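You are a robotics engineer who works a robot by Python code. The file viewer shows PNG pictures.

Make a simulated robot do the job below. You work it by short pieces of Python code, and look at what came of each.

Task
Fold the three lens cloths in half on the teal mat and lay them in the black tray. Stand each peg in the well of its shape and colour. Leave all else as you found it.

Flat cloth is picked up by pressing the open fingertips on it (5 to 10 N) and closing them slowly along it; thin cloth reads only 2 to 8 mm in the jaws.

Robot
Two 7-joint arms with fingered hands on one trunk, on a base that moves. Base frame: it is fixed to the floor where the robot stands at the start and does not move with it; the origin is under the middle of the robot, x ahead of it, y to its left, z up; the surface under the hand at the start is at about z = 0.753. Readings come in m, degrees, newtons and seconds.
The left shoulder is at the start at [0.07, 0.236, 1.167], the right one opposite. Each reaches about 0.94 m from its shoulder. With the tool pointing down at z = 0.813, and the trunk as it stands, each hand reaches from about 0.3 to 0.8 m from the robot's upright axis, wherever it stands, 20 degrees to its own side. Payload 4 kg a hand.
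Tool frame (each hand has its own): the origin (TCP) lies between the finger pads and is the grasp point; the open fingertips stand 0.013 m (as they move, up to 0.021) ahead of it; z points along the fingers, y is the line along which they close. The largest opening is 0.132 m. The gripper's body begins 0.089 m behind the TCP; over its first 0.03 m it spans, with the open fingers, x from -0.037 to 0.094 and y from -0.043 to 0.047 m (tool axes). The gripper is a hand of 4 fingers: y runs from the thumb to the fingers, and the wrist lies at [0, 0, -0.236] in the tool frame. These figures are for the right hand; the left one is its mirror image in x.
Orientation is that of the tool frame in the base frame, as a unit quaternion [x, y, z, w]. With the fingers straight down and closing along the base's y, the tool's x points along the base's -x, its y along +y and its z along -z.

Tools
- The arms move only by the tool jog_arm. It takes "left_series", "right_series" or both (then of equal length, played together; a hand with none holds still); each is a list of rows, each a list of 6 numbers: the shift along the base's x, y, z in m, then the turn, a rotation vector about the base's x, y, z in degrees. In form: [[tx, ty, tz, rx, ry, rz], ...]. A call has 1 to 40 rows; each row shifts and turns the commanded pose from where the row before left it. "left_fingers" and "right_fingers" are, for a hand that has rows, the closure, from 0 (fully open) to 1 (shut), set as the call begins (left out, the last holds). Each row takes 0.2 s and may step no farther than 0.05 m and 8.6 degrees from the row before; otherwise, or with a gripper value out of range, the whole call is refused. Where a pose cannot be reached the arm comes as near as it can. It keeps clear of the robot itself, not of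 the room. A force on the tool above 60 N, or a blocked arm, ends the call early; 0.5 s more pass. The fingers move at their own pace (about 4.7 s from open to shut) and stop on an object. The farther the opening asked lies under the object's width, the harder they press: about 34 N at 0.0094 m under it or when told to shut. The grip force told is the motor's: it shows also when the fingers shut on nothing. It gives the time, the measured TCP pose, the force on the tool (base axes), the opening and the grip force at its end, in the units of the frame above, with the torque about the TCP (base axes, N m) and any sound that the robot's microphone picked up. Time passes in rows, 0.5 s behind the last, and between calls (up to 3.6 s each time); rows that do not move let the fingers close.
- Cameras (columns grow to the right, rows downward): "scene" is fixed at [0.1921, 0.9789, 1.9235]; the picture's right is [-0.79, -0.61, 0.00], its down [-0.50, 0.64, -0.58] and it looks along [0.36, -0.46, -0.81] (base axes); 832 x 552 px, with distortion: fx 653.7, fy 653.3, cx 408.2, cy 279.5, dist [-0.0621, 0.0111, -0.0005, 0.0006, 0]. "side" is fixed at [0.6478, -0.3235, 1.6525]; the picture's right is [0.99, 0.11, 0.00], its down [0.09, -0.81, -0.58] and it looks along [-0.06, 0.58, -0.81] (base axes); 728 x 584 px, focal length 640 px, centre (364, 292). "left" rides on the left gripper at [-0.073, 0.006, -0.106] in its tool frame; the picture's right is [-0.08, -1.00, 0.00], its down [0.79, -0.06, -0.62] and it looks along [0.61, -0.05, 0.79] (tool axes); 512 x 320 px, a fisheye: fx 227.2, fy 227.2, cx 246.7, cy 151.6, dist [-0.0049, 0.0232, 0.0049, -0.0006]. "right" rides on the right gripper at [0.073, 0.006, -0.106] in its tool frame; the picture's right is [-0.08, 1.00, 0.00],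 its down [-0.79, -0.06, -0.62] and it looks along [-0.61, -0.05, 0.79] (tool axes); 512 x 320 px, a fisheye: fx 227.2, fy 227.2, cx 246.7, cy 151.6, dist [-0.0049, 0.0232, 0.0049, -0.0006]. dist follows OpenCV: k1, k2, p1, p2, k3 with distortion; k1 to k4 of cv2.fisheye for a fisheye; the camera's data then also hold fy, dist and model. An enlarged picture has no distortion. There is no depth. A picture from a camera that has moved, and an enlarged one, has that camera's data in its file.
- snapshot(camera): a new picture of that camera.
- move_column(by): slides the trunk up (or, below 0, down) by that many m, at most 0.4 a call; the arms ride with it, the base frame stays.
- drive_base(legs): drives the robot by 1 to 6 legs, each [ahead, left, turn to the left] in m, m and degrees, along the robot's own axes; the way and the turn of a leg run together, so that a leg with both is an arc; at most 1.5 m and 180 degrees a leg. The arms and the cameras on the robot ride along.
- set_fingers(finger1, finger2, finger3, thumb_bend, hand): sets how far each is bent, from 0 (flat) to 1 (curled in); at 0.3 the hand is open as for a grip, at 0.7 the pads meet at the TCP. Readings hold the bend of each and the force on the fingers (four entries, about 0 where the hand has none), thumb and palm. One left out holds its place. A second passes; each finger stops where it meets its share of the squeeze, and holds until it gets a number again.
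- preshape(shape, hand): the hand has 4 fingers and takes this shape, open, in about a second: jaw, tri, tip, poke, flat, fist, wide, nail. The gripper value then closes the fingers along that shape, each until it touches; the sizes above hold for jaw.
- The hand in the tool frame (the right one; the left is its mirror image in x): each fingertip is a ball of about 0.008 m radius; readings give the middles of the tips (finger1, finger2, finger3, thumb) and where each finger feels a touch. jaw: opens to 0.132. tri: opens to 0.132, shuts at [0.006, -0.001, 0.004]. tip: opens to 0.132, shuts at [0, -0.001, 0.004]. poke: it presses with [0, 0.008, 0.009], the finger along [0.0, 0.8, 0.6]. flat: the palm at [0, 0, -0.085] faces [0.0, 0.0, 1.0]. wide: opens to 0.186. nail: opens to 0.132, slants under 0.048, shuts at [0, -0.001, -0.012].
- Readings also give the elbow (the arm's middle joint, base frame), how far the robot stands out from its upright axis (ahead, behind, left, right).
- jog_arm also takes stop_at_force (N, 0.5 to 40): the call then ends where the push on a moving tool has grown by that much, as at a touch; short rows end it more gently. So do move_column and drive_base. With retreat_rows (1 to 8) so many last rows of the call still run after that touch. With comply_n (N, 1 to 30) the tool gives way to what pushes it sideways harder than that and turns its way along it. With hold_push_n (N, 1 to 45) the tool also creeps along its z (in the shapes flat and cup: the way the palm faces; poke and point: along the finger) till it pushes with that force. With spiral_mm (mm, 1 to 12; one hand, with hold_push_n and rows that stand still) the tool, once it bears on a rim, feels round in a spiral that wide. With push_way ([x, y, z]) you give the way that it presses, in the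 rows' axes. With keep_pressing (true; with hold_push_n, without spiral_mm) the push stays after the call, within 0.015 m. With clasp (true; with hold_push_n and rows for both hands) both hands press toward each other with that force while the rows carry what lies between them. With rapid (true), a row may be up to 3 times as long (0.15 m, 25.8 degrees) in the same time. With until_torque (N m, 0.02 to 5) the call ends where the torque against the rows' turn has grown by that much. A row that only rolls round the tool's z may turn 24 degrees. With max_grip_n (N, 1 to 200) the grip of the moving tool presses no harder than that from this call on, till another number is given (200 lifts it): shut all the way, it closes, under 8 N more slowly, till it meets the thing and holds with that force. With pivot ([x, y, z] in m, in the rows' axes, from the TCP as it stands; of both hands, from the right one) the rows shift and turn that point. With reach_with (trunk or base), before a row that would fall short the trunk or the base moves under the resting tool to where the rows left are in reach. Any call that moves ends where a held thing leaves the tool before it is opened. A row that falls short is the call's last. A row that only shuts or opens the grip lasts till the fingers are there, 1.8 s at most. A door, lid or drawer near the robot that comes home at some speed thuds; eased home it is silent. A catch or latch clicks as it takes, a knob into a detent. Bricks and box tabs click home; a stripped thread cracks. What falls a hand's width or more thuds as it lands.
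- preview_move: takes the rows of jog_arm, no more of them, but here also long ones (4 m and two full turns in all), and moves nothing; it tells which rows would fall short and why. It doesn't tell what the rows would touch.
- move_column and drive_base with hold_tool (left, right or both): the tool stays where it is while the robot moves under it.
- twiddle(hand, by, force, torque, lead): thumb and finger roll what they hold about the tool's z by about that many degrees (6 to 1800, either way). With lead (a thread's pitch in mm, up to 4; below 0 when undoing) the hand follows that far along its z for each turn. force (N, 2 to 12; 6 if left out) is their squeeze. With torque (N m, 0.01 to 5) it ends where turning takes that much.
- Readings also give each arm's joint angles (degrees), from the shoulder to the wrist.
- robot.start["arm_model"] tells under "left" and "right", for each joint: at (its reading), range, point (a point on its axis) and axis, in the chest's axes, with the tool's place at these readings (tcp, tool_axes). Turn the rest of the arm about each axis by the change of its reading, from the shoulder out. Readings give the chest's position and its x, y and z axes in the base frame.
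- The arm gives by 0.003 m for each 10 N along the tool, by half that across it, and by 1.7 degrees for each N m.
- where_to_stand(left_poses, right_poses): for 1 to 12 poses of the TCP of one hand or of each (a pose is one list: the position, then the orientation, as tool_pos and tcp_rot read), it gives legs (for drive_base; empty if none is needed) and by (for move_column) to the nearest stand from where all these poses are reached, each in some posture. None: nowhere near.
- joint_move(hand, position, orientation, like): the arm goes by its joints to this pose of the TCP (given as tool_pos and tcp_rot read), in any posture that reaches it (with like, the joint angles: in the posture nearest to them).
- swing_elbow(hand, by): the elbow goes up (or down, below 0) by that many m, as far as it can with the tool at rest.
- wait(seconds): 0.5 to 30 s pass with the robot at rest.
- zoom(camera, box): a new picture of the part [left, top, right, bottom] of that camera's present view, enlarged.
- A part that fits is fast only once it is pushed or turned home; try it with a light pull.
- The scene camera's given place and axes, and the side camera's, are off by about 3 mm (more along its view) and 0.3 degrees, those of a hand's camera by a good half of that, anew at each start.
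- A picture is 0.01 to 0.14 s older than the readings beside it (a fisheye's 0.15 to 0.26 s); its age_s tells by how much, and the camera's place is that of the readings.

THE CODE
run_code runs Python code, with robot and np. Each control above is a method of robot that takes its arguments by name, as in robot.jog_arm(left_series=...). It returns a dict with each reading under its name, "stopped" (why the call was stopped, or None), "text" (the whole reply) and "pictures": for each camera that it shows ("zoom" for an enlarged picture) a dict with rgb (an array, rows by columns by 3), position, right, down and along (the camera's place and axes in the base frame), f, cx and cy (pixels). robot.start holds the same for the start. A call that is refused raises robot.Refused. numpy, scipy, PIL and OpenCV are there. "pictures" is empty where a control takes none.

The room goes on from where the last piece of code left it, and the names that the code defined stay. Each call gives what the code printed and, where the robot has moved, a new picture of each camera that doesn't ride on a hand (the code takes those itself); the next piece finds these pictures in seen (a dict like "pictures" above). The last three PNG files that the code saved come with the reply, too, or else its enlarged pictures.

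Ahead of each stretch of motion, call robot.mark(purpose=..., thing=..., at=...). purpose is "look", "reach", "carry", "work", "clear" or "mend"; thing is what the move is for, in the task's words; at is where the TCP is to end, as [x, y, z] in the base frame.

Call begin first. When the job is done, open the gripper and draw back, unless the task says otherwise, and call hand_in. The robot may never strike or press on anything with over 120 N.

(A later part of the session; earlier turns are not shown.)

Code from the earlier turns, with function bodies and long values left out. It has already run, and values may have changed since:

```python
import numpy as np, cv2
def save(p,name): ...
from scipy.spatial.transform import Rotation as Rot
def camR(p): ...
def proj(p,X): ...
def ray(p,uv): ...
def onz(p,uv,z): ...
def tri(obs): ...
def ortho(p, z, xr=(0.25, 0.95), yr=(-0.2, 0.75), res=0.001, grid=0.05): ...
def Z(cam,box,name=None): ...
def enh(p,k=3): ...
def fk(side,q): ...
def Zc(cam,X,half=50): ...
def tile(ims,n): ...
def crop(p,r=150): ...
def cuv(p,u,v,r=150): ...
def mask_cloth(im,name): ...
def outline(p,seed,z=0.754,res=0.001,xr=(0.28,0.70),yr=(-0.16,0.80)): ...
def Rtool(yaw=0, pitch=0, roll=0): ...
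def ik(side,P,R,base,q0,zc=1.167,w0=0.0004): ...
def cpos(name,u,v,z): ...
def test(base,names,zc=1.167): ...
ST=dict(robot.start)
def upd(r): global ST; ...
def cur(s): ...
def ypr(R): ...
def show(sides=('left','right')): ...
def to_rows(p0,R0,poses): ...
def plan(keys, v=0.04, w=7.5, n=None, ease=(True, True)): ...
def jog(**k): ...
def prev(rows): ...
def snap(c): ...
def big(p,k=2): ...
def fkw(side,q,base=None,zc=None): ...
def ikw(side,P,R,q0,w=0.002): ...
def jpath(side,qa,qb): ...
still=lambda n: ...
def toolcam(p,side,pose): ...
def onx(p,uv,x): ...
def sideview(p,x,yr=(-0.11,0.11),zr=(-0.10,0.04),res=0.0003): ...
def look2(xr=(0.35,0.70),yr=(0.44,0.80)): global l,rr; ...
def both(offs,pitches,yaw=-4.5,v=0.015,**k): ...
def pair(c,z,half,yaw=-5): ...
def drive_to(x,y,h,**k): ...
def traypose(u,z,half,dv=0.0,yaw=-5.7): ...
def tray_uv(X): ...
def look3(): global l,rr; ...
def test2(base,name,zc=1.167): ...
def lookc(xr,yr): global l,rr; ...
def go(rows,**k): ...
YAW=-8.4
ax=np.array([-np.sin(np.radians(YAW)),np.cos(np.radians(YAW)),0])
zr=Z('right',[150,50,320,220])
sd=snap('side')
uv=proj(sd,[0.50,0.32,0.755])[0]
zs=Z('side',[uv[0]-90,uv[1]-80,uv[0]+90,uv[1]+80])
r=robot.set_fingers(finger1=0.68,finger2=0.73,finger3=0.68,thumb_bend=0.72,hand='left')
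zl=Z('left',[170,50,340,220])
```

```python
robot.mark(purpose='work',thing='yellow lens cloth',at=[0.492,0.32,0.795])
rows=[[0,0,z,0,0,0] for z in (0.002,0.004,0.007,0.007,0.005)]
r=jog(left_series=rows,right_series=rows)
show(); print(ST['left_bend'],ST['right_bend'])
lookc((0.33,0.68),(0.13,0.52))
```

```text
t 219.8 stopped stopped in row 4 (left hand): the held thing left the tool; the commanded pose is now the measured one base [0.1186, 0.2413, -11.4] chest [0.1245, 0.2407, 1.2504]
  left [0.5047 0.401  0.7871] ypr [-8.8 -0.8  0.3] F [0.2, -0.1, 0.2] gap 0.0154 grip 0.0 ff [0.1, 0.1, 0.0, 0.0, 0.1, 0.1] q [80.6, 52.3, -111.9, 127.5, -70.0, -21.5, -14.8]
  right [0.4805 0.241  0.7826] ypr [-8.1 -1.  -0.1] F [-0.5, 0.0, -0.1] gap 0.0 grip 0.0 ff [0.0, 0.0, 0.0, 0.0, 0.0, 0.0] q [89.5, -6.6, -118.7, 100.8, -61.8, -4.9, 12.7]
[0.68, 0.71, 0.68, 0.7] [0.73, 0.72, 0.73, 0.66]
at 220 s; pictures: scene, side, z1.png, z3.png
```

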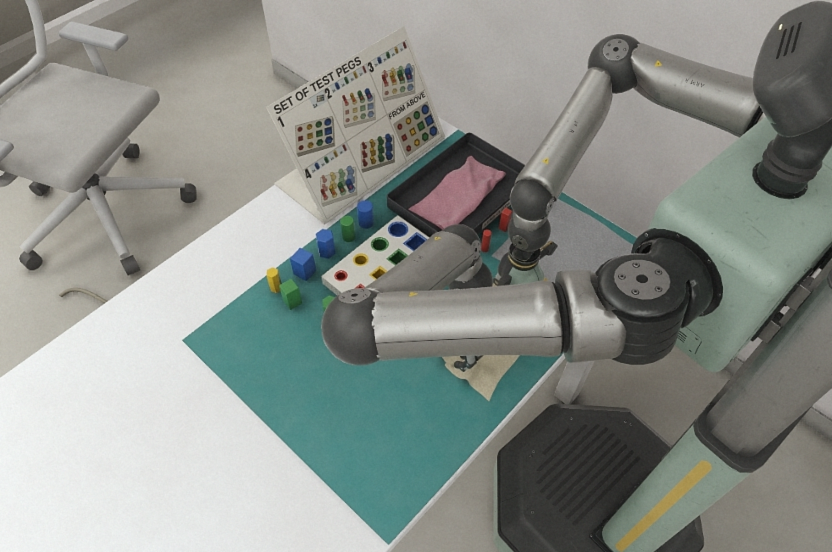

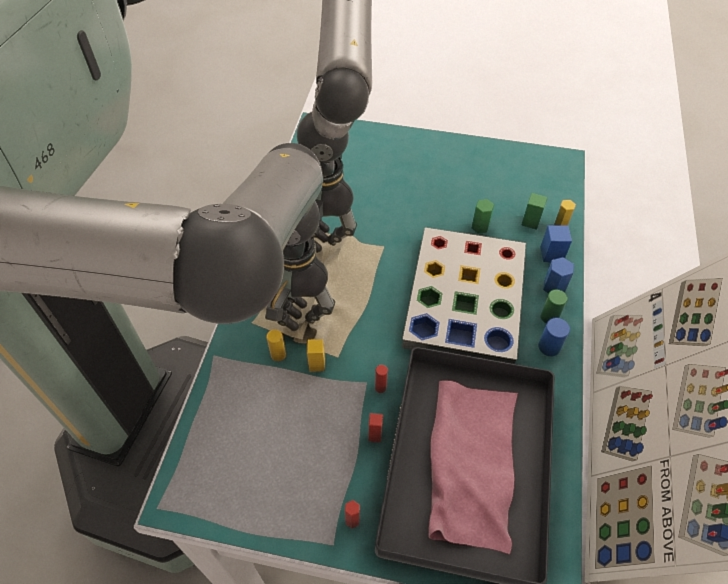

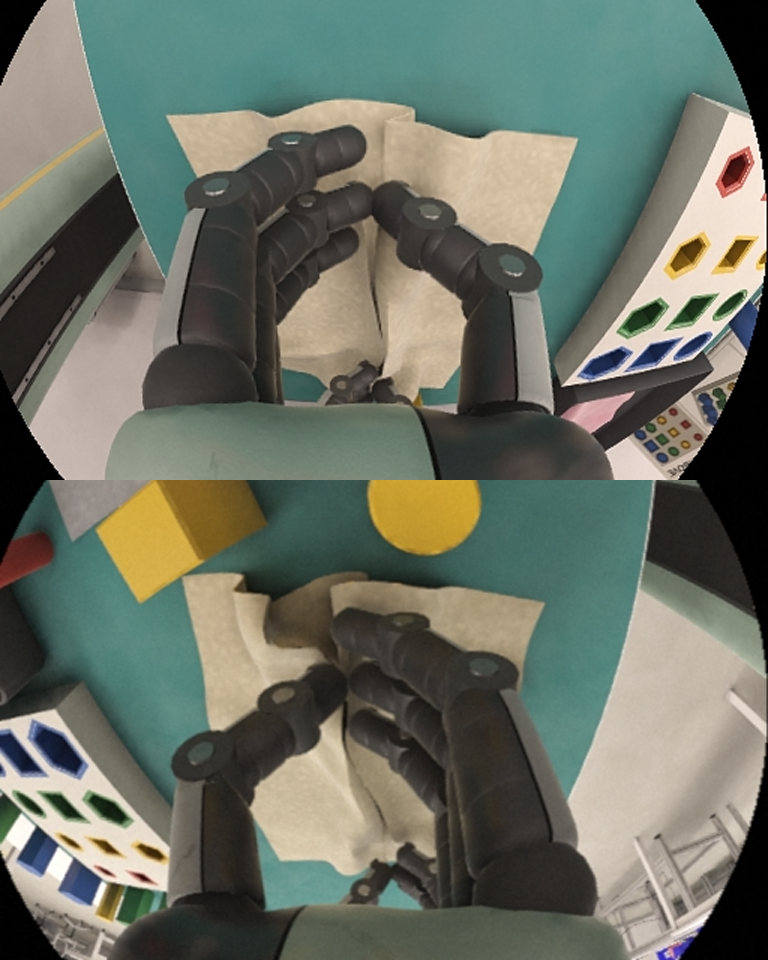

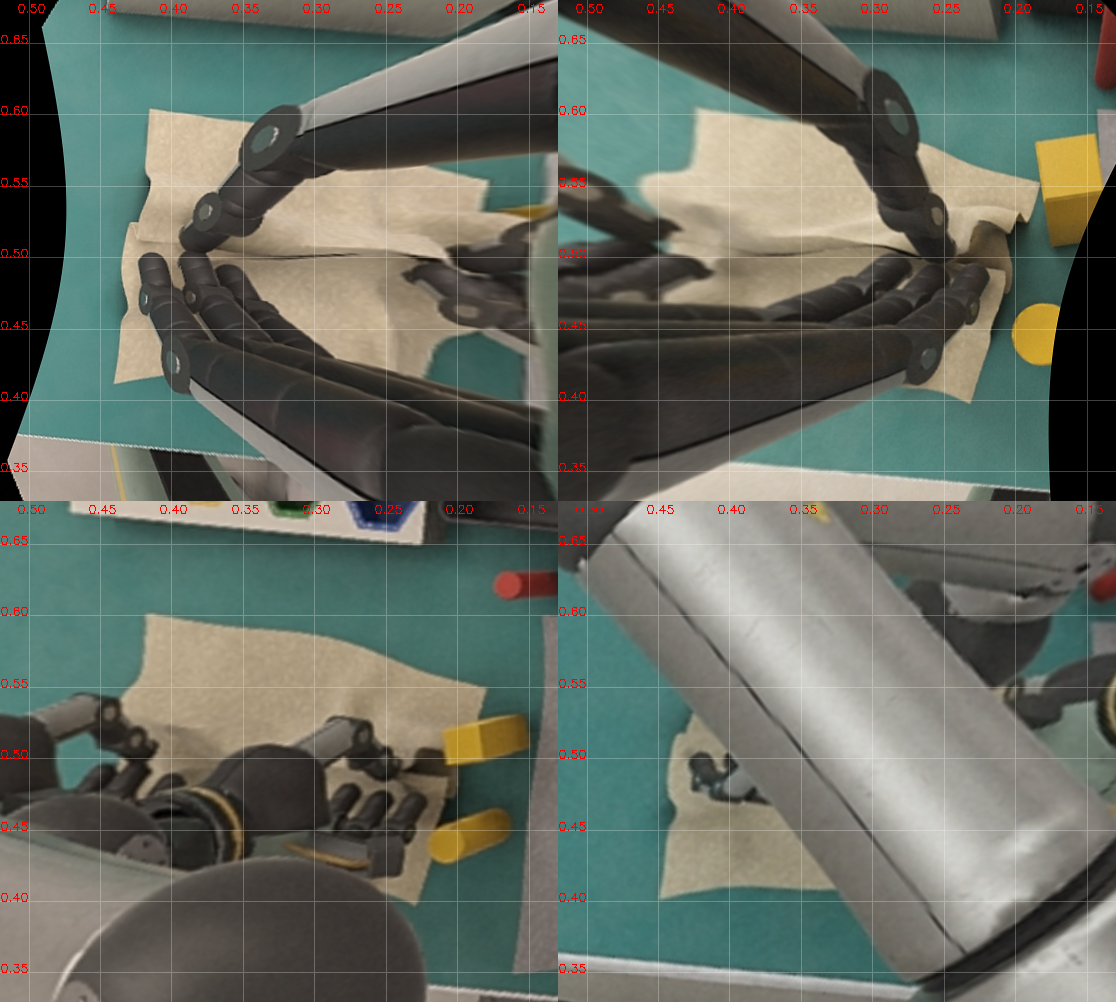

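```python
zl=Z('left',[170,30,340,200]); zr=Z('right',[130,20,300,190])
sd=snap('side'); sc=snap('scene')
uv=proj(sd,[0.49,0.22,0.76])[0]; zsr=Z('side',[uv[0]-50,uv[1]-40,uv[0]+50,uv[1]+40])
uv=proj(sd,[0.52,0.42,0.76])[0]; zsl=Z('side',[uv[0]-50,uv[1]-40,uv[0]+50,uv[1]+40])
uv=proj(sc,[0.50,0.43,0.76])[0]; zcl=Z('scene',[uv[0]-55,uv[1]-36,uv[0]+55,uv[1]+36])
save(tile([zl['rgb'],zr['rgb']],2),'z1.png'); save(tile([zsl['rgb'],zsr['rgb']],2),'z2.png'); save(zcl,'z3.png')
```

```text
at 220 s; pictures: z1.png, z2.png, z3.png
```

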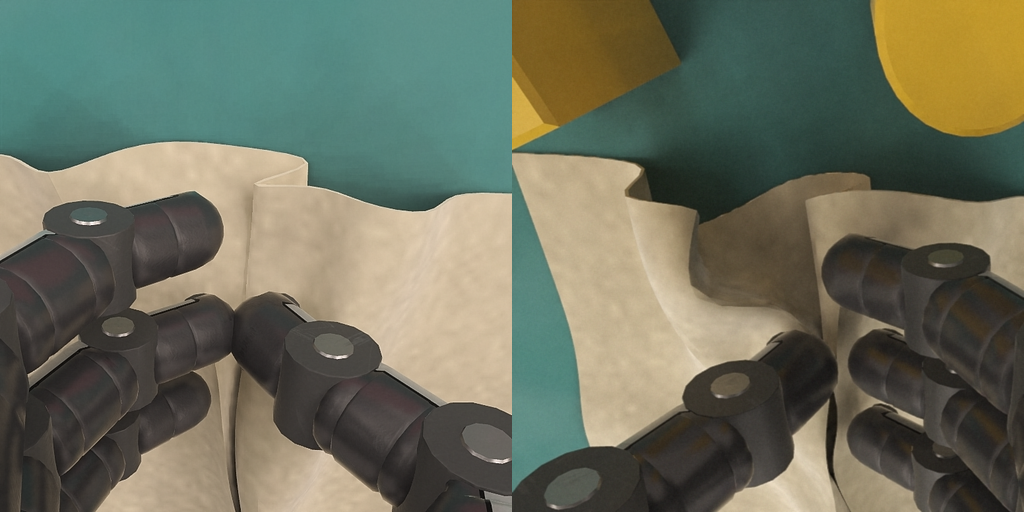

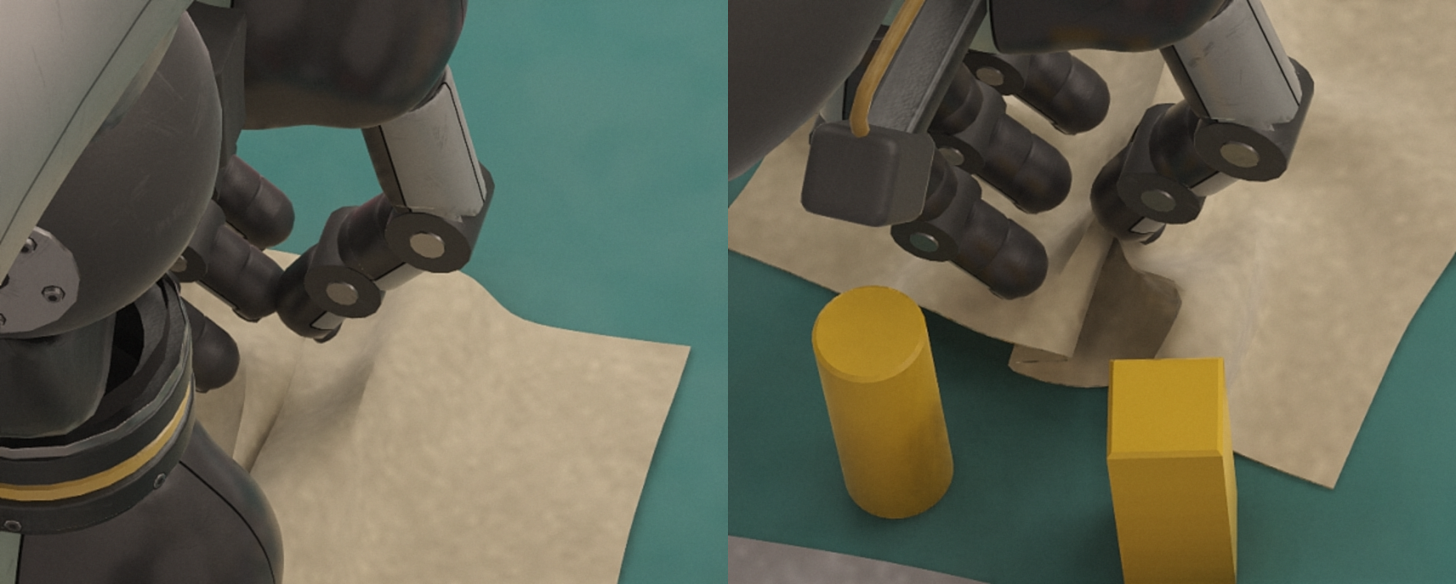

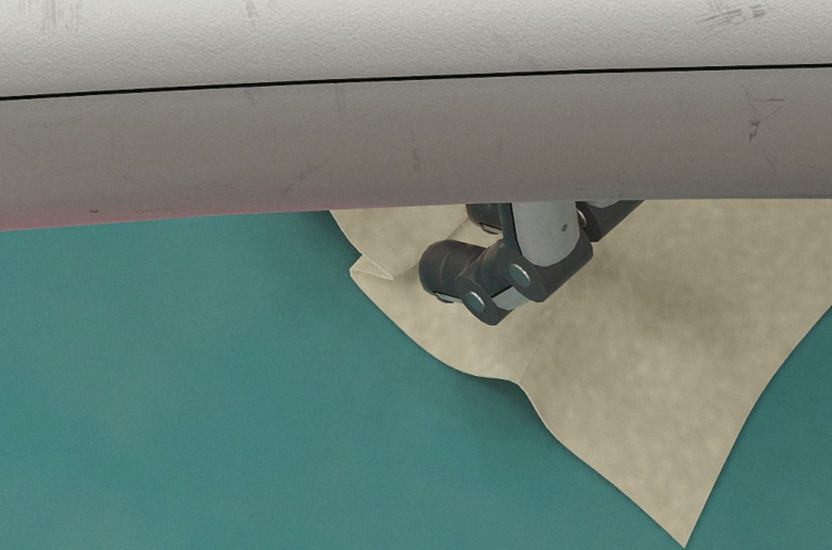

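```python
def T(*a):
    X,e=tri(list(a)); print(np.round(X,4),np.round(e,4)); return X
print('right end')
T((zr,(183,280)),(zsr,(450,287)))
T((zr,(294,200)),(zsr,(340,358)))
T((zr,(356,175)),(zsr,(287,348)))
T((zr,(320,340)),(zsr,(385,238)))
print('left end')
T((zl,(255,185)),(zcl,(392,280)))
T((zl,(305,160)),(zcl,(362,256)))
T((zl,(305,160)),(zcl,(352,272)))
T((zl,(430,210)),(zcl,(520,385)))
T((zl,(430,210)),(zsl,(468,275)))
T((zl,(50,172)),(zcl,(520,385)))
print(np.round(onz(zcl,(686,546),0.754),3), np.round(onz(zcl,(352,272),0.754),3), np.round(onz(zcl,(520,385),0.754),3))
```

```text
right end
[0.5123 0.2106 0.781 ] [0. 0.]
[0.488  0.2055 0.7573] [0.0019 0.0019]
[0.4744 0.2051 0.7569] [0.0003 0.0003]
[0.4922 0.2397 0.7586] [0.0035 0.0035]
left end
[0.5138 0.4135 0.7201] [0.0029 0.0029]
[0.5274 0.4144 0.7156] [0.0013 0.0013]
[0.53   0.411  0.6999] [0.0008 0.0008]
[0.2723 0.8153 1.6295] [0.0268 0.0268]
[0.5483 0.4202 0.7707] [0.0021 0.0021]
[0.4622 0.43   0.7459] [0.0031 0.0031]
[[0.401 0.449 0.754]] [[0.515 0.437 0.754]] [[0.461 0.437 0.754]]
at 220 s; pictures: none, as the robot has not moved
```

```python
robot.mark(purpose='mend',thing='yellow lens cloth',at=[0.492,0.32,0.769])
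rows=plan({'left':[([0.504,0.401,0.7845],Rtool(YAW,-0.8,0)),([0.504,0.401,0.7695],Rtool(YAW,-0.8,0))],'right':[([0.480,0.241,0.780],Rtool(YAW,-0.8,0)),([0.480,0.241,0.766],Rtool(YAW,-0.8,0))]},n=8)
r=jog(**rows,left_fingers=0.77,right_fingers=0.77)
show()
for s in ('left','right'): print(ST[s+'_bend'],ST[s+'_fingertips'],ST[s+'_moment'])
zl=Z('left',[150,30,350,230]); zr=Z('right',[140,30,340,230]); save(tile([zl['rgb'],zr['rgb']],2),'z1.png')
```

```text
t 222.0 stopped None base [0.1185, 0.2413, -11.4] chest [0.1241, 0.2405, 1.2506]
  left [0.5047 0.4005 0.7714] ypr [-8.3 -0.7  0.2] F [0.4, 0.6, 4.1] gap 0.0304 grip 0.1 ff [0.0, 0.1, 0.0, 0.0, 0.0, 0.0] q [78.5, 51.9, -112.4, 125.4, -68.0, -23.2, -16.3]
  right [0.4801 0.2405 0.768 ] ypr [-8.1 -0.8 -0.1] F [-0.5, 0.0, 4.4] gap 0.0308 grip 0.1 ff [0.0, 0.1, 0.0, 0.0, 0.0, 0.0] q [87.8, -7.0, -120.0, 99.2, -60.8, -6.1, 11.7]
[0.61, 0.61, 0.61, 0.61] [[-0.023, 0.0233, 0.0052], [0.0003, 0.0215, 0.0061], [0.0225, 0.0233, 0.0049], [-0.0002, -0.0231, 0.0029]] [-0.02, -0.07, 0.02]
[0.61, 0.61, 0.61, 0.61] [[0.0229, 0.0233, 0.0046], [-0.0002, 0.0232, 0.0049], [-0.0224, 0.0228, 0.0042], [-0.0002, -0.0248, 0.0034]] [-0.05, -0.19, 0.01]
at 222 s; pictures: scene, side, z1.png
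```

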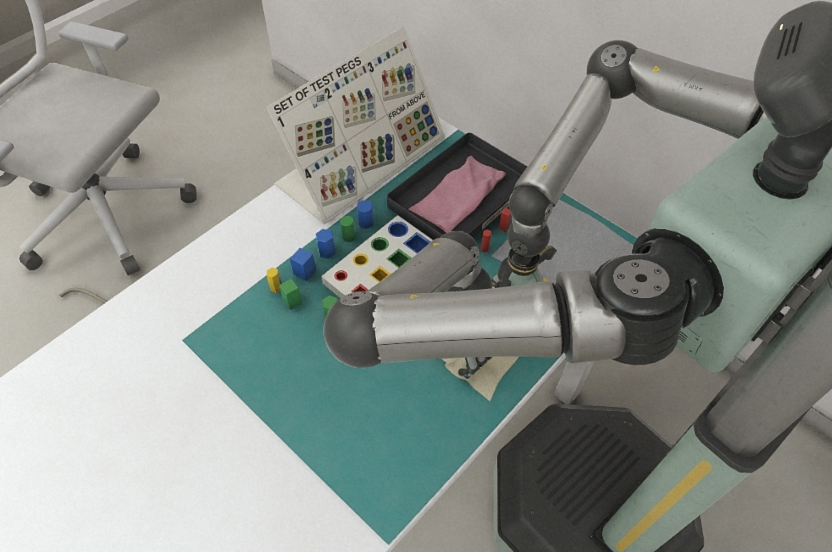

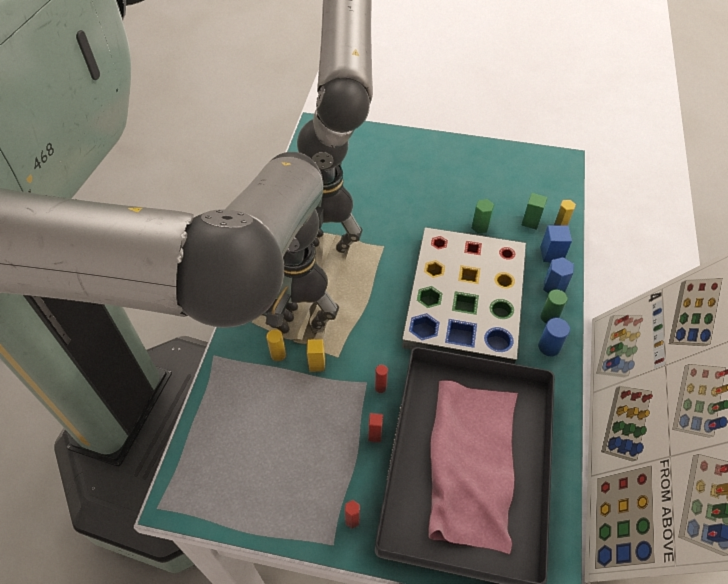

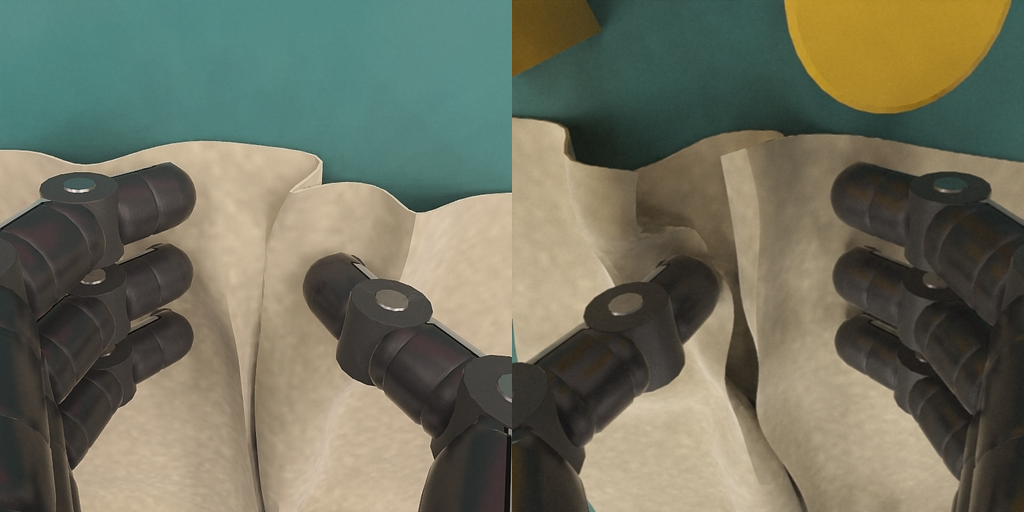

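```python
r=jog(left_series=[[0,0,0,*(-ax*0.3)]]+still(3),right_series=[[0,0,0,*(-ax*0.3)]]+still(3),left_fingers=0.55,right_fingers=0.55,hold_push_n=5)
show()
for s in ('left','right'): print(ST[s+'_bend'],ST[s+'_fingertips'],ST[s+'_moment'])
zl=Z('left',[130,20,370,260]); zr=Z('right',[120,20,360,260]); save(tile([zl['rgb'],zr['rgb']],2),'z1.png')
sd=snap('side'); uv=proj(sd,[0.50,0.32,0.755])[0]
zs=Z('side',[uv[0]-90,uv[1]-80,uv[0]+90,uv[1]+80]); save(zs,'z2.png')
```

```text
t 223.3 stopped None base [0.1185, 0.2413, -11.4] chest [0.124, 0.2406, 1.2504]
  left [0.5032 0.4013 0.7701] ypr [-8.3 -0.5 -0.2] F [-0.2, -0.2, 0.3] gap 0.05 grip 21.3 ff [0.1, 0.0, 0.0, 0.0, 0.1, 0.1] q [78.2, 52.4, -112.4, 125.8, -67.3, -23.7, -16.9]
  right [0.4787 0.2409 0.7663] ypr [-8.4 -0.7  0.1] F [-1.6, 0.1, 1.8] gap 0.0465 grip 22.7 ff [0.0, 0.0, 0.0, 0.1, 0.1, 0.1] q [87.6, -6.9, -120.0, 99.5, -60.7, -6.5, 12.1]
[0.57, 0.55, 0.55, 0.54] [[-0.0231, 0.0294, 0.0036], [0.0005, 0.0332, 0.0043], [0.023, 0.0318, 0.0044], [-0.0006, -0.0317, 0.0028]] [0.05, -0.02, 0.0]
[0.55, 0.57, 0.58, 0.56] [[0.0227, 0.0329, 0.0046], [-0.0002, 0.0297, 0.0039], [-0.0227, 0.028, 0.0042], [0.0003, -0.0283, 0.0016]] [-0.01, 0.02, -0.01]
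at 224 s; pictures: scene, side, z1.png, z2.png
```

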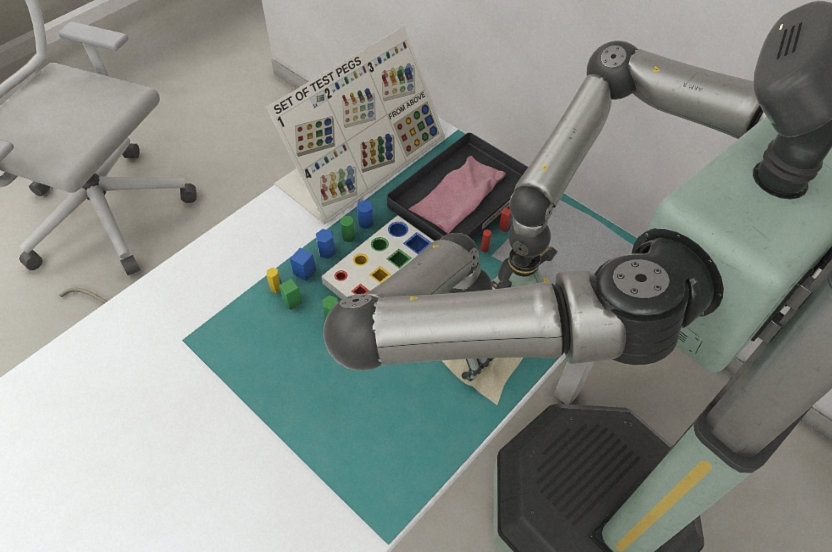

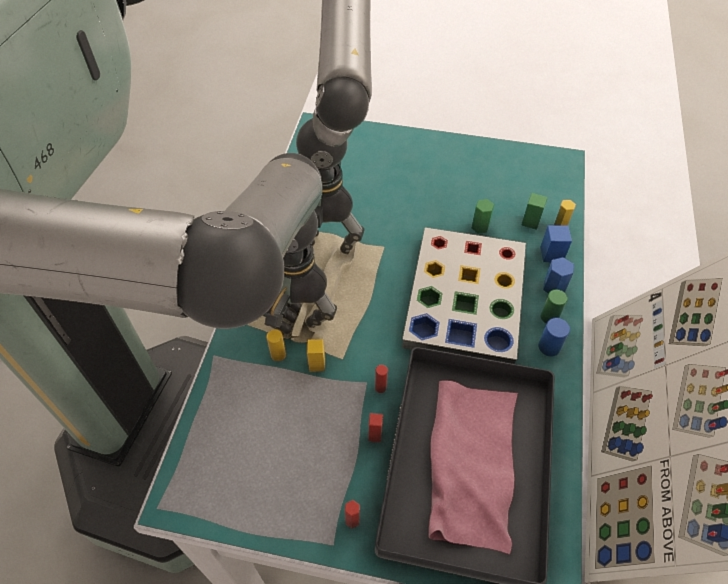

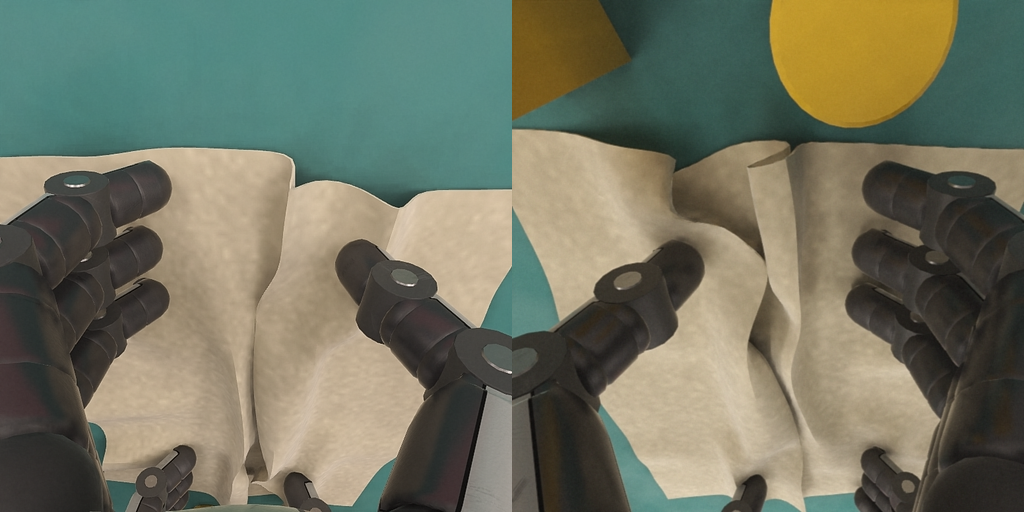

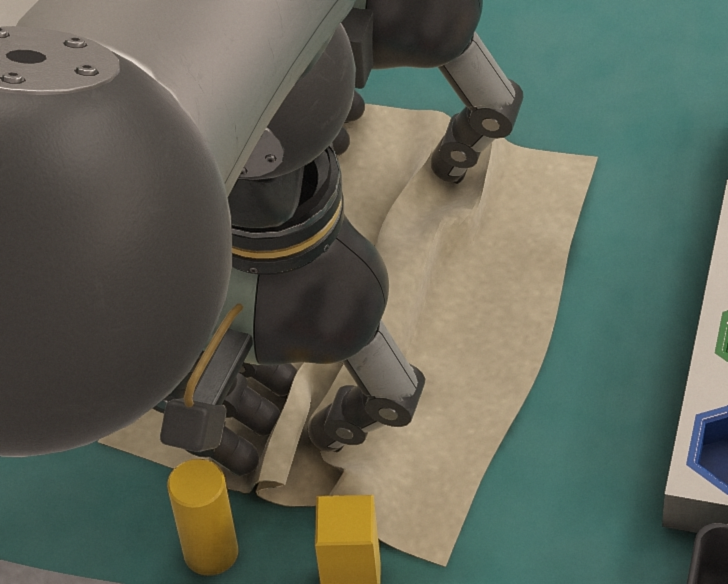

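```python
r=jog(left_series=still(9),right_series=still(9),left_fingers=0.24,right_fingers=0.2,hold_push_n=5)
show()
for s in ('left','right'): print(ST[s+'_bend'],ST[s+'_fingertips'],ST[s+'_moment'])
zl=Z('left',[130,20,370,260]); zr=Z('right',[120,20,360,260]); save(tile([zl['rgb'],zr['rgb']],2),'z1.png')
sd=snap('side'); uv=proj(sd,[0.50,0.32,0.755])[0]
zs=Z('side',[uv[0]-90,uv[1]-80,uv[0]+90,uv[1]+80]); save(zs,'z2.png')
l=snap('left'); rr=snap('right')
save(tile([ortho(p,z,(0.33,0.68),(0.13,0.52),0.0007) for p,z in ((l,0.757),(rr,0.753),(sd,0.754),(snap('scene'),0.754))],2),'z3.png')
```

```text
t 227.1 stopped None base [0.1185, 0.2413, -11.4] chest [0.124, 0.2405, 1.2505]
  left [0.5035 0.4005 0.7705] ypr [-8.3 -0.3 -0.2] F [-0.6, -0.3, 3.7] gap 0.0836 grip 0.5 ff [0.0, 0.0, 0.0, 0.0, 0.0, 0.0] q [78.2, 52.5, -112.4, 125.8, -67.3, -23.9, -16.9]
  right [0.4795 0.241  0.7672] ypr [-8.4 -0.7  0.1] F [-1.7, 0.2, 3.4] gap 0.098 grip 1.1 ff [0.0, 0.0, 0.0, 0.0, 0.0, 0.1] q [87.7, -7.0, -119.9, 99.4, -60.8, -6.3, 12.0]
[0.44, 0.43, 0.45, 0.46] [[-0.0231, 0.0503, 0.0058], [0.0003, 0.0515, 0.0051], [0.0233, 0.0489, 0.0047], [0.0004, -0.0485, 0.004]] [-0.03, 0.0, -0.04]
[0.4, 0.4, 0.41, 0.41] [[0.0232, 0.0576, 0.0067], [-0.0012, 0.0578, 0.0047], [-0.0229, 0.0567, 0.0061], [-0.0001, -0.055, 0.004]] [-0.07, -0.07, 0.0]
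at 227 s; pictures: scene, side, z1.png, z2.png, z3.png
```

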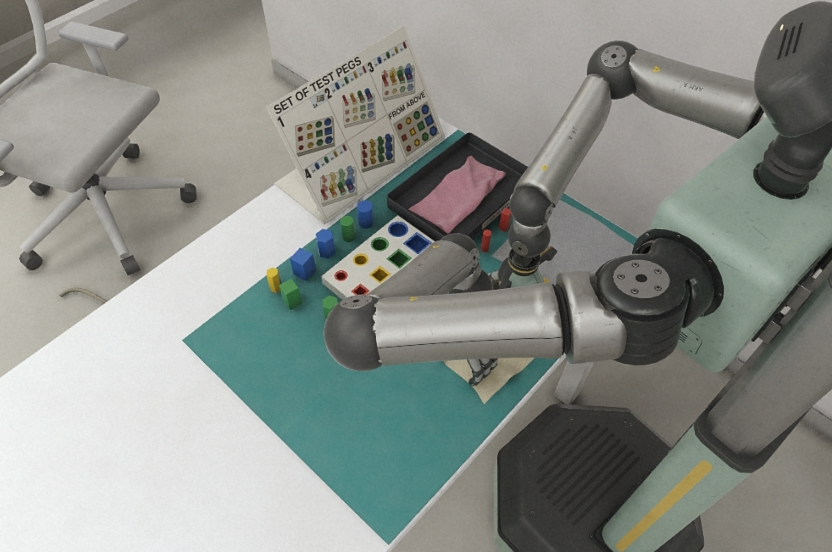

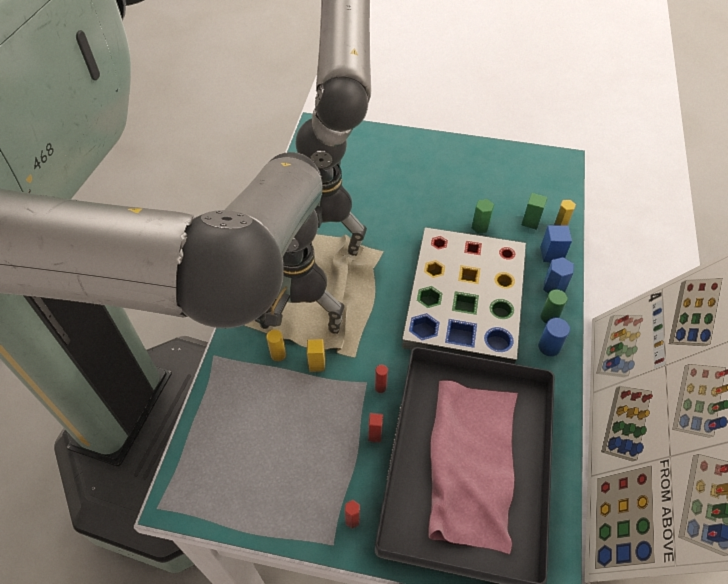

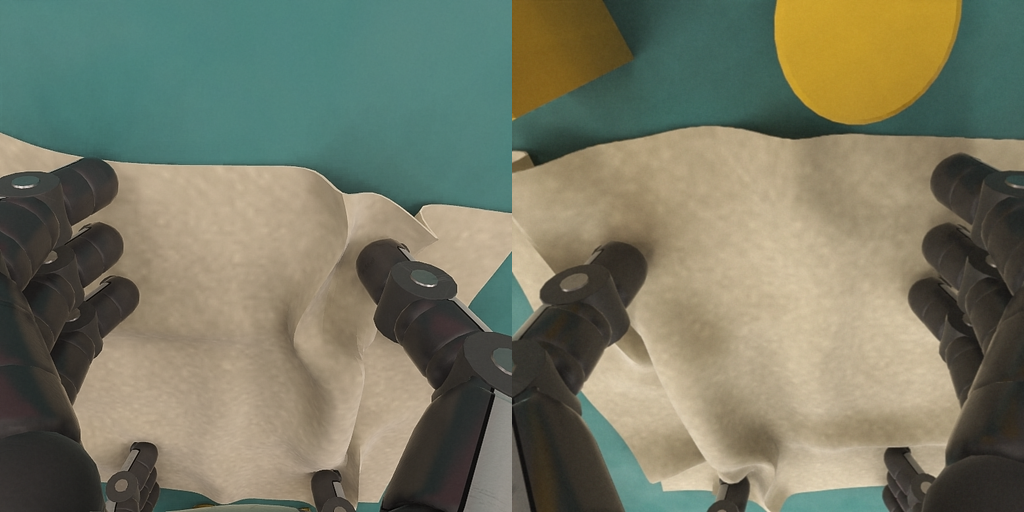

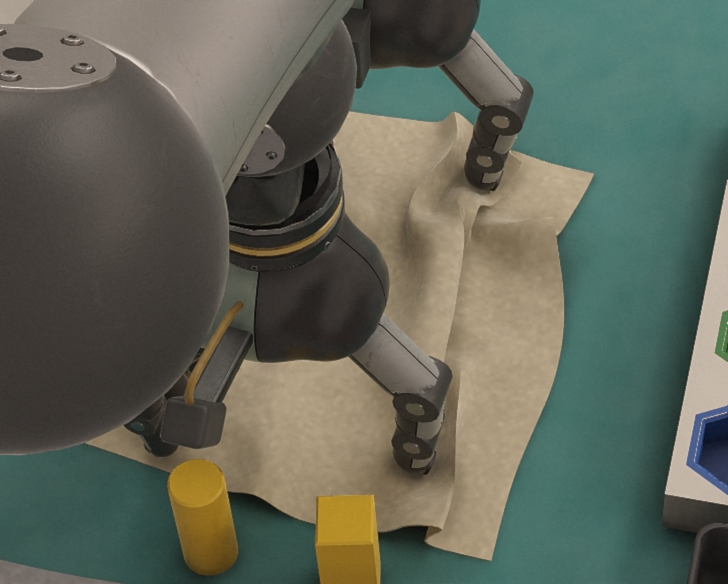

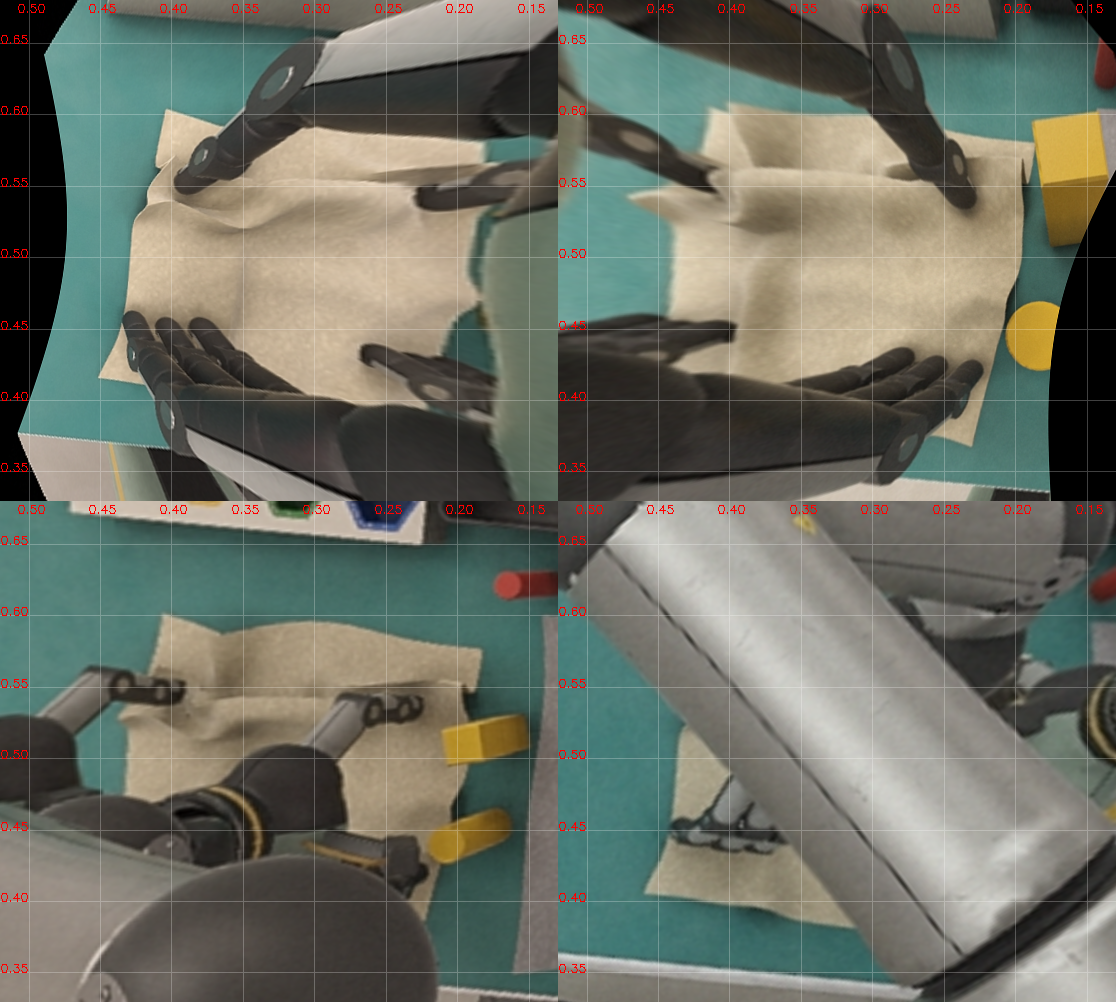

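```python
pl,Rl=cur('left'); pr,Rr=cur('right')
robot.mark(purpose='mend',thing='yellow lens cloth',at=[0.505,0.32,0.795])
rows=plan({'left':[(pl+[0,0,0.016],Rl),([0.518,0.395,0.799],Rtool(YAW,-0.4,0))],'right':[(pr+[0,0,0.016],Rr),([0.493,0.241,0.792],Rtool(YAW,-0.4,0))]},n=5,ease=(False,True))
r=jog(**rows)
show()
zl=Z('left',[130,20,370,260]); zr=Z('right',[120,20,360,260]); save(tile([zl['rgb'],zr['rgb']],2),'z1.png')
sd=snap('side'); uv=proj(sd,[0.50,0.32,0.755])[0]
zs=Z('side',[uv[0]-90,uv[1]-80,uv[0]+90,uv[1]+80]); save(zs,'z2.png')
l=snap('left'); rr=snap('right')
save(tile([ortho(p,z,(0.33,0.68),(0.13,0.52),0.0007) for p,z in ((l,0.757),(rr,0.753),(sd,0.754),(snap('scene'),0.754))],2),'z3.png')
```

```text
t 228.8 stopped None base [0.1185, 0.2413, -11.4] chest [0.1249, 0.2405, 1.2504]
  left [0.5187 0.3955 0.7975] ypr [-8.3 -0.8  0.1] F [0.1, 0.0, 0.2] gap 0.0994 grip 0.1 ff [0.0, 0.1, 0.0, 0.1, 0.0, 0.1] q [81.6, 52.0, -110.0, 126.4, -71.4, -19.2, -14.7]
  right [0.4933 0.2407 0.7913] ypr [-8.4 -0.5 -0. ] F [-0.5, 0.4, -0.2] gap 0.1032 grip 0.3 ff [0.0, 0.0, 0.1, 0.0, 0.0, 0.0] q [90.3, -6.2, -117.6, 99.8, -62.5, -3.9, 11.8]
at 229 s; pictures: scene, side, z1.png, z2.png, z3.png
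```

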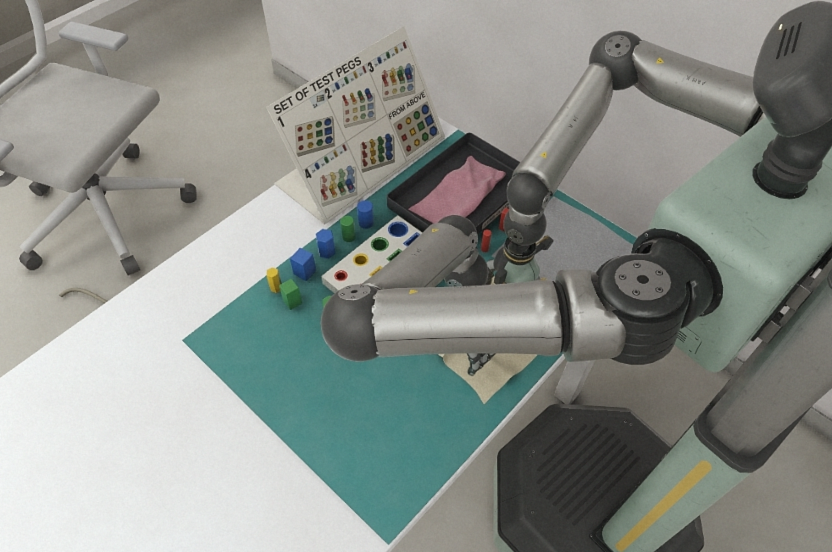

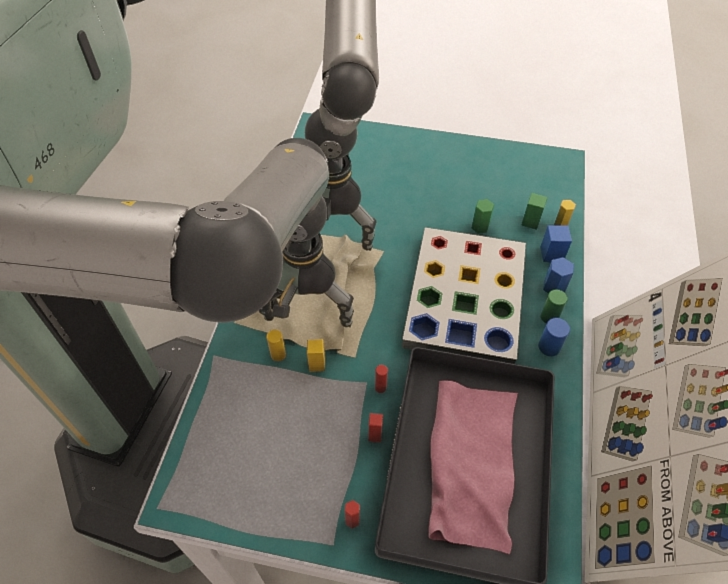

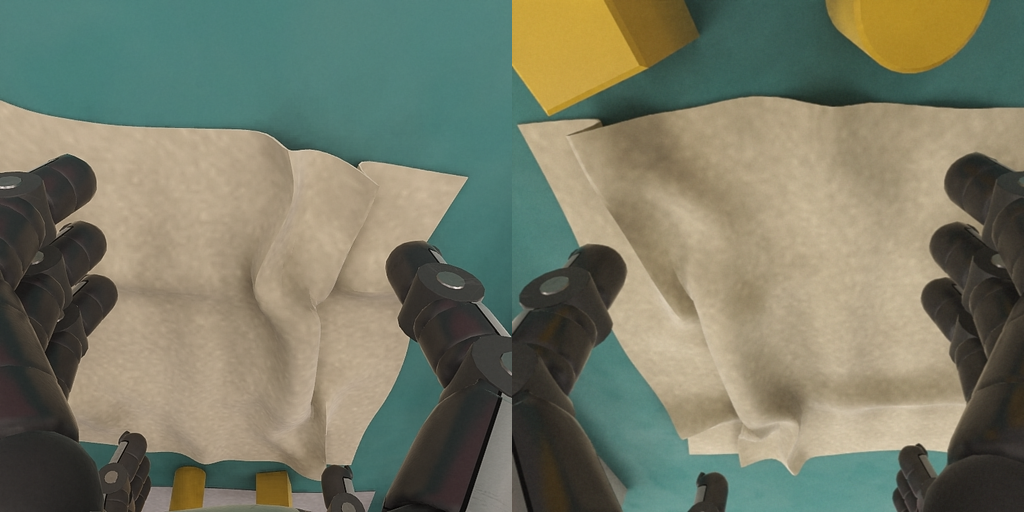

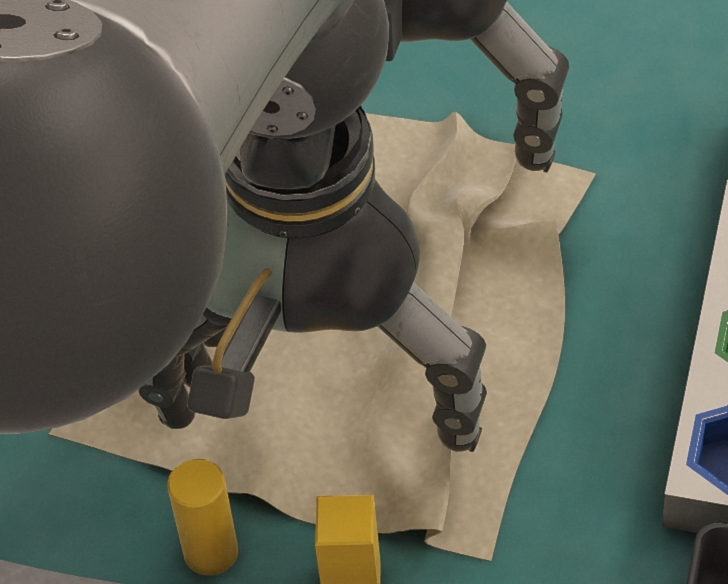

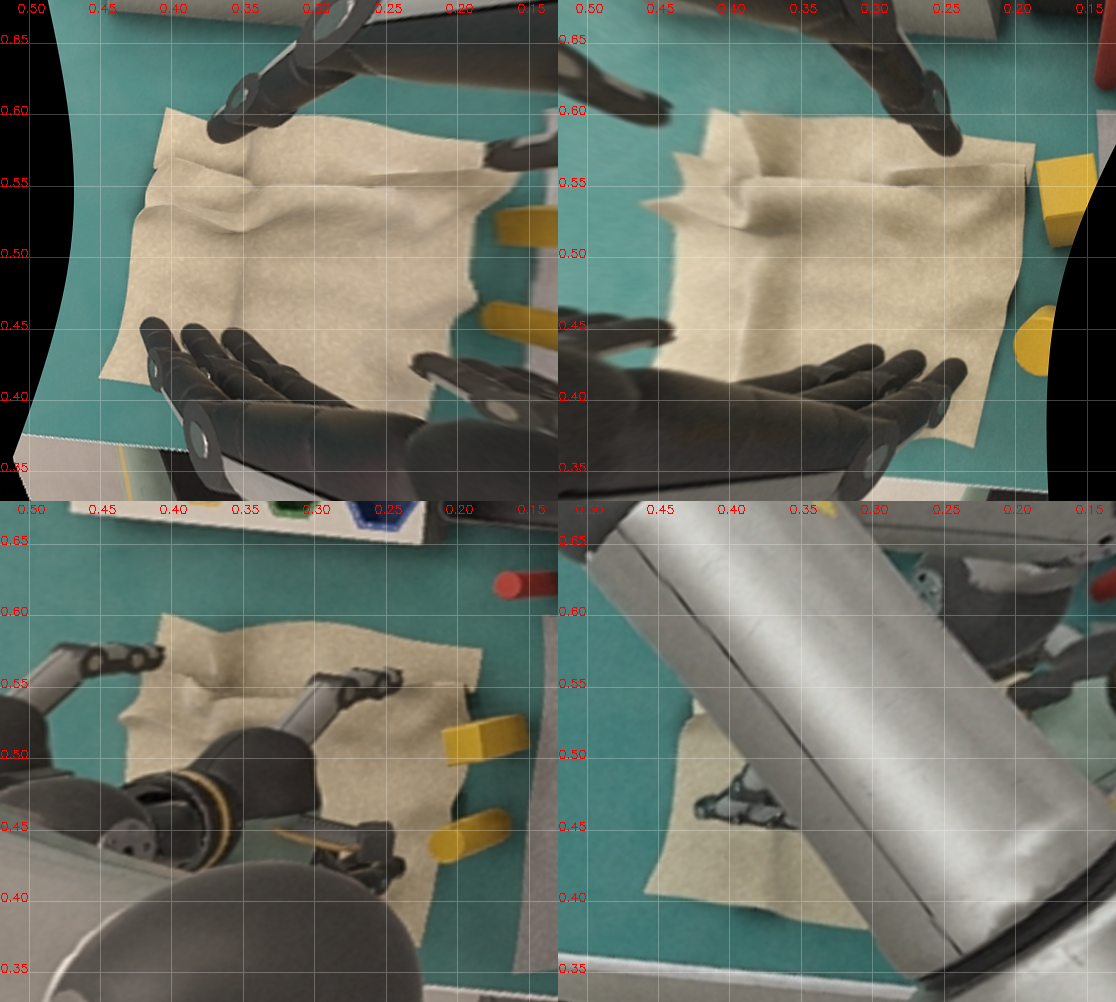

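```python
A=T((zl,(290,151)),(zs,(458,113)))
T((zl,(290,151)),(zr,(795-512,474)))
TF=T((zl,(378,184)),(zr,(741-512,466)))
FLc=T((zl,(468,177)),(zs,(596,174)))
T((zl,(258,285)),(zs,(409,215)))
T((zl,(258,285)),(zr,(800-512,420)))
for uv in [(0,103),(100,125),(200,129),(250,130),(320,151),(360,163),(468,177)]: print(uv,np.round(onz(zl,uv,0.757),4))
zn=Z('left',[60,20,260,220]); save(zn,'z1.png')
print('right edge')
T((zr,(568-512,135)),(zs,(443,531)))
T((zr,(519-512,123)),(zs,(491,560)))
T((zr,(835-512,106)),(zs,(245,493)))
print(np.round(onz(zs,(49,435),0.753),4))
for uv in [(602,120),(700,104),(760,96),(880,103),(1023,108)]: print(uv,np.round(onz(zr,(uv[0]-512,uv[1]),0.753),4))
zn2=Z('right',[230,20,430,220]); save(zn2,'z2.png')
```

```text
[0.5338 0.4226 0.7708] [0.0013 0.0013]
[0.5321 0.4237 0.7719] [0.003 0.003]
[0.5648 0.4091 0.7698] [0.0022 0.0022]
[0.6043 0.4032 0.7572] [0.0013 0.0013]
[0.5187 0.3606 0.7652] [0.0023 0.0023]
[0.5174 0.3652 0.7698] [0.0038 0.0038]
(0, 103) [[0.4333 0.4417 0.757 ]]
(100, 125) [[0.4667 0.432  0.757 ]]
(200, 129) [[0.5032 0.4283 0.757 ]]
(250, 130) [[0.5215 0.4267 0.757 ]]
(320, 151) [[0.5474 0.4174 0.757 ]]
(360, 163) [[0.563  0.4118 0.757 ]]
(468, 177) [[0.6057 0.4035 0.757 ]]
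right edge
[0.5562 0.1905 0.7641] [0.0016 0.0016]
[0.5778 0.1849 0.7522] [0.0015 0.0015]
[0.4659 0.2046 0.755 ] [0.0023 0.0023]
[[0.3688 0.2255 0.753 ]]
(602, 120) [[0.5493 0.1918 0.753 ]]
(700, 104) [[0.5135 0.1947 0.753 ]]
(760, 96) [[0.4926 0.1969 0.753 ]]
(880, 103) [[0.4524 0.2085 0.753 ]]
(1023, 108) [[0.4032 0.2216 0.753 ]]
at 229 s; pictures: z1.png, z2.png
```

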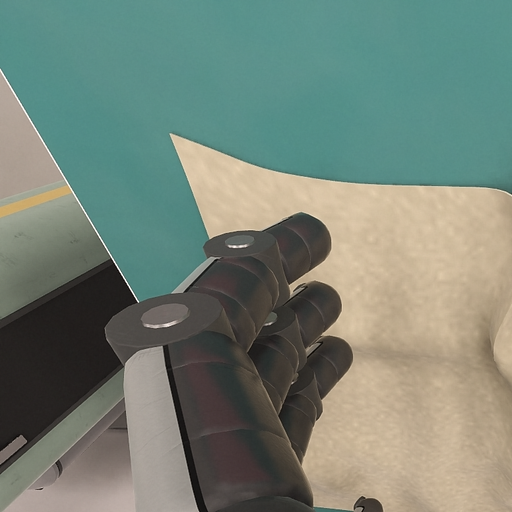

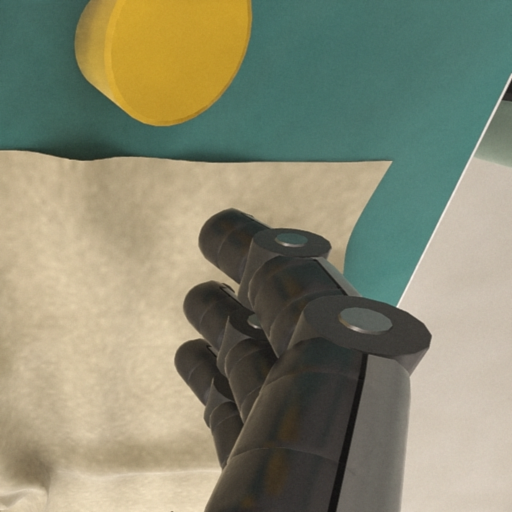

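```python
robot.mark(purpose='reach',thing='yellow lens cloth',at=[0.508,0.32,0.768])
pl,Rl=cur('left'); pr,Rr=cur('right')
N=15; tt=(np.arange(N)+1)/N
s_xy=np.clip(tt/0.6,0,1); s_xy=s_xy*s_xy*(3-2*s_xy)
zprof=np.interp(tt,[0,0.6,0.73,0.87,1],[0,0.22,0.5,0.88,1])
def path(p0,R0,p1,R1):
    rv=Rot.from_matrix(R1@R0.T).as_rotvec()
    return to_rows(p0,R0,[(np.r_[p0[:2]+(np.array(p1[:2])-p0[:2])*a,p0[2]+(p1[2]-p0[2])*b],Rot.from_rotvec(rv*a).as_matrix()@R0) for a,b in zip(s_xy,zprof)])
r=jog(left_series=path(pl,Rl,[0.5215,0.398,0.7705],Rtool(YAW,-0.7,0)),right_series=path(pr,Rr,[0.495,0.241,0.7665],Rtool(YAW,-0.6,0)),left_fingers=0.79,right_fingers=0.675)
show()
for s in ('left','right'): print(ST[s+'_bend'],ST[s+'_fingertips'],ST[s+'_moment'])
zl=Z('left',[150,30,350,230]); zr=Z('right',[140,30,340,230]); save(tile([zl['rgb'],zr['rgb']],2),'z1.png')
```

```text
t 233.9 stopped None base [0.1185, 0.2413, -11.4] chest [0.1243, 0.2402, 1.2507]
  left [0.5219 0.3977 0.7715] ypr [-8.8 -0.4  0. ] F [0.1, -0.4, 5.4] gap 0.0269 grip 0.0 ff [0.0, 0.1, 0.0, 0.0, 0.0, 0.1] q [78.4, 51.6, -110.9, 122.9, -68.0, -21.8, -18.9]
  right [0.4954 0.241  0.7677] ypr [-8.4 -0.6 -0. ] F [-0.2, -0.1, 4.2] gap 0.0437 grip 0.1 ff [0.1, 0.0, 0.1, 0.0, 0.0, 0.0] q [87.7, -6.9, -119.7, 96.6, -60.9, -5.1, 9.6]
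[0.62, 0.62, 0.62, 0.62] [[-0.0225, 0.0225, 0.0057], [0.0, 0.0203, 0.005], [0.0223, 0.0213, 0.0046], [-0.0002, -0.0229, 0.0039]] [-0.03, -0.13, -0.01]
[0.57, 0.57, 0.57, 0.56] [[0.0231, 0.029, 0.0038], [0.0008, 0.0291, 0.005], [-0.023, 0.0287, 0.0046], [-0.0002, -0.0312, 0.003]] [-0.06, 0.02, 0.01]
at 234 s; pictures: scene, side, z1.png
```

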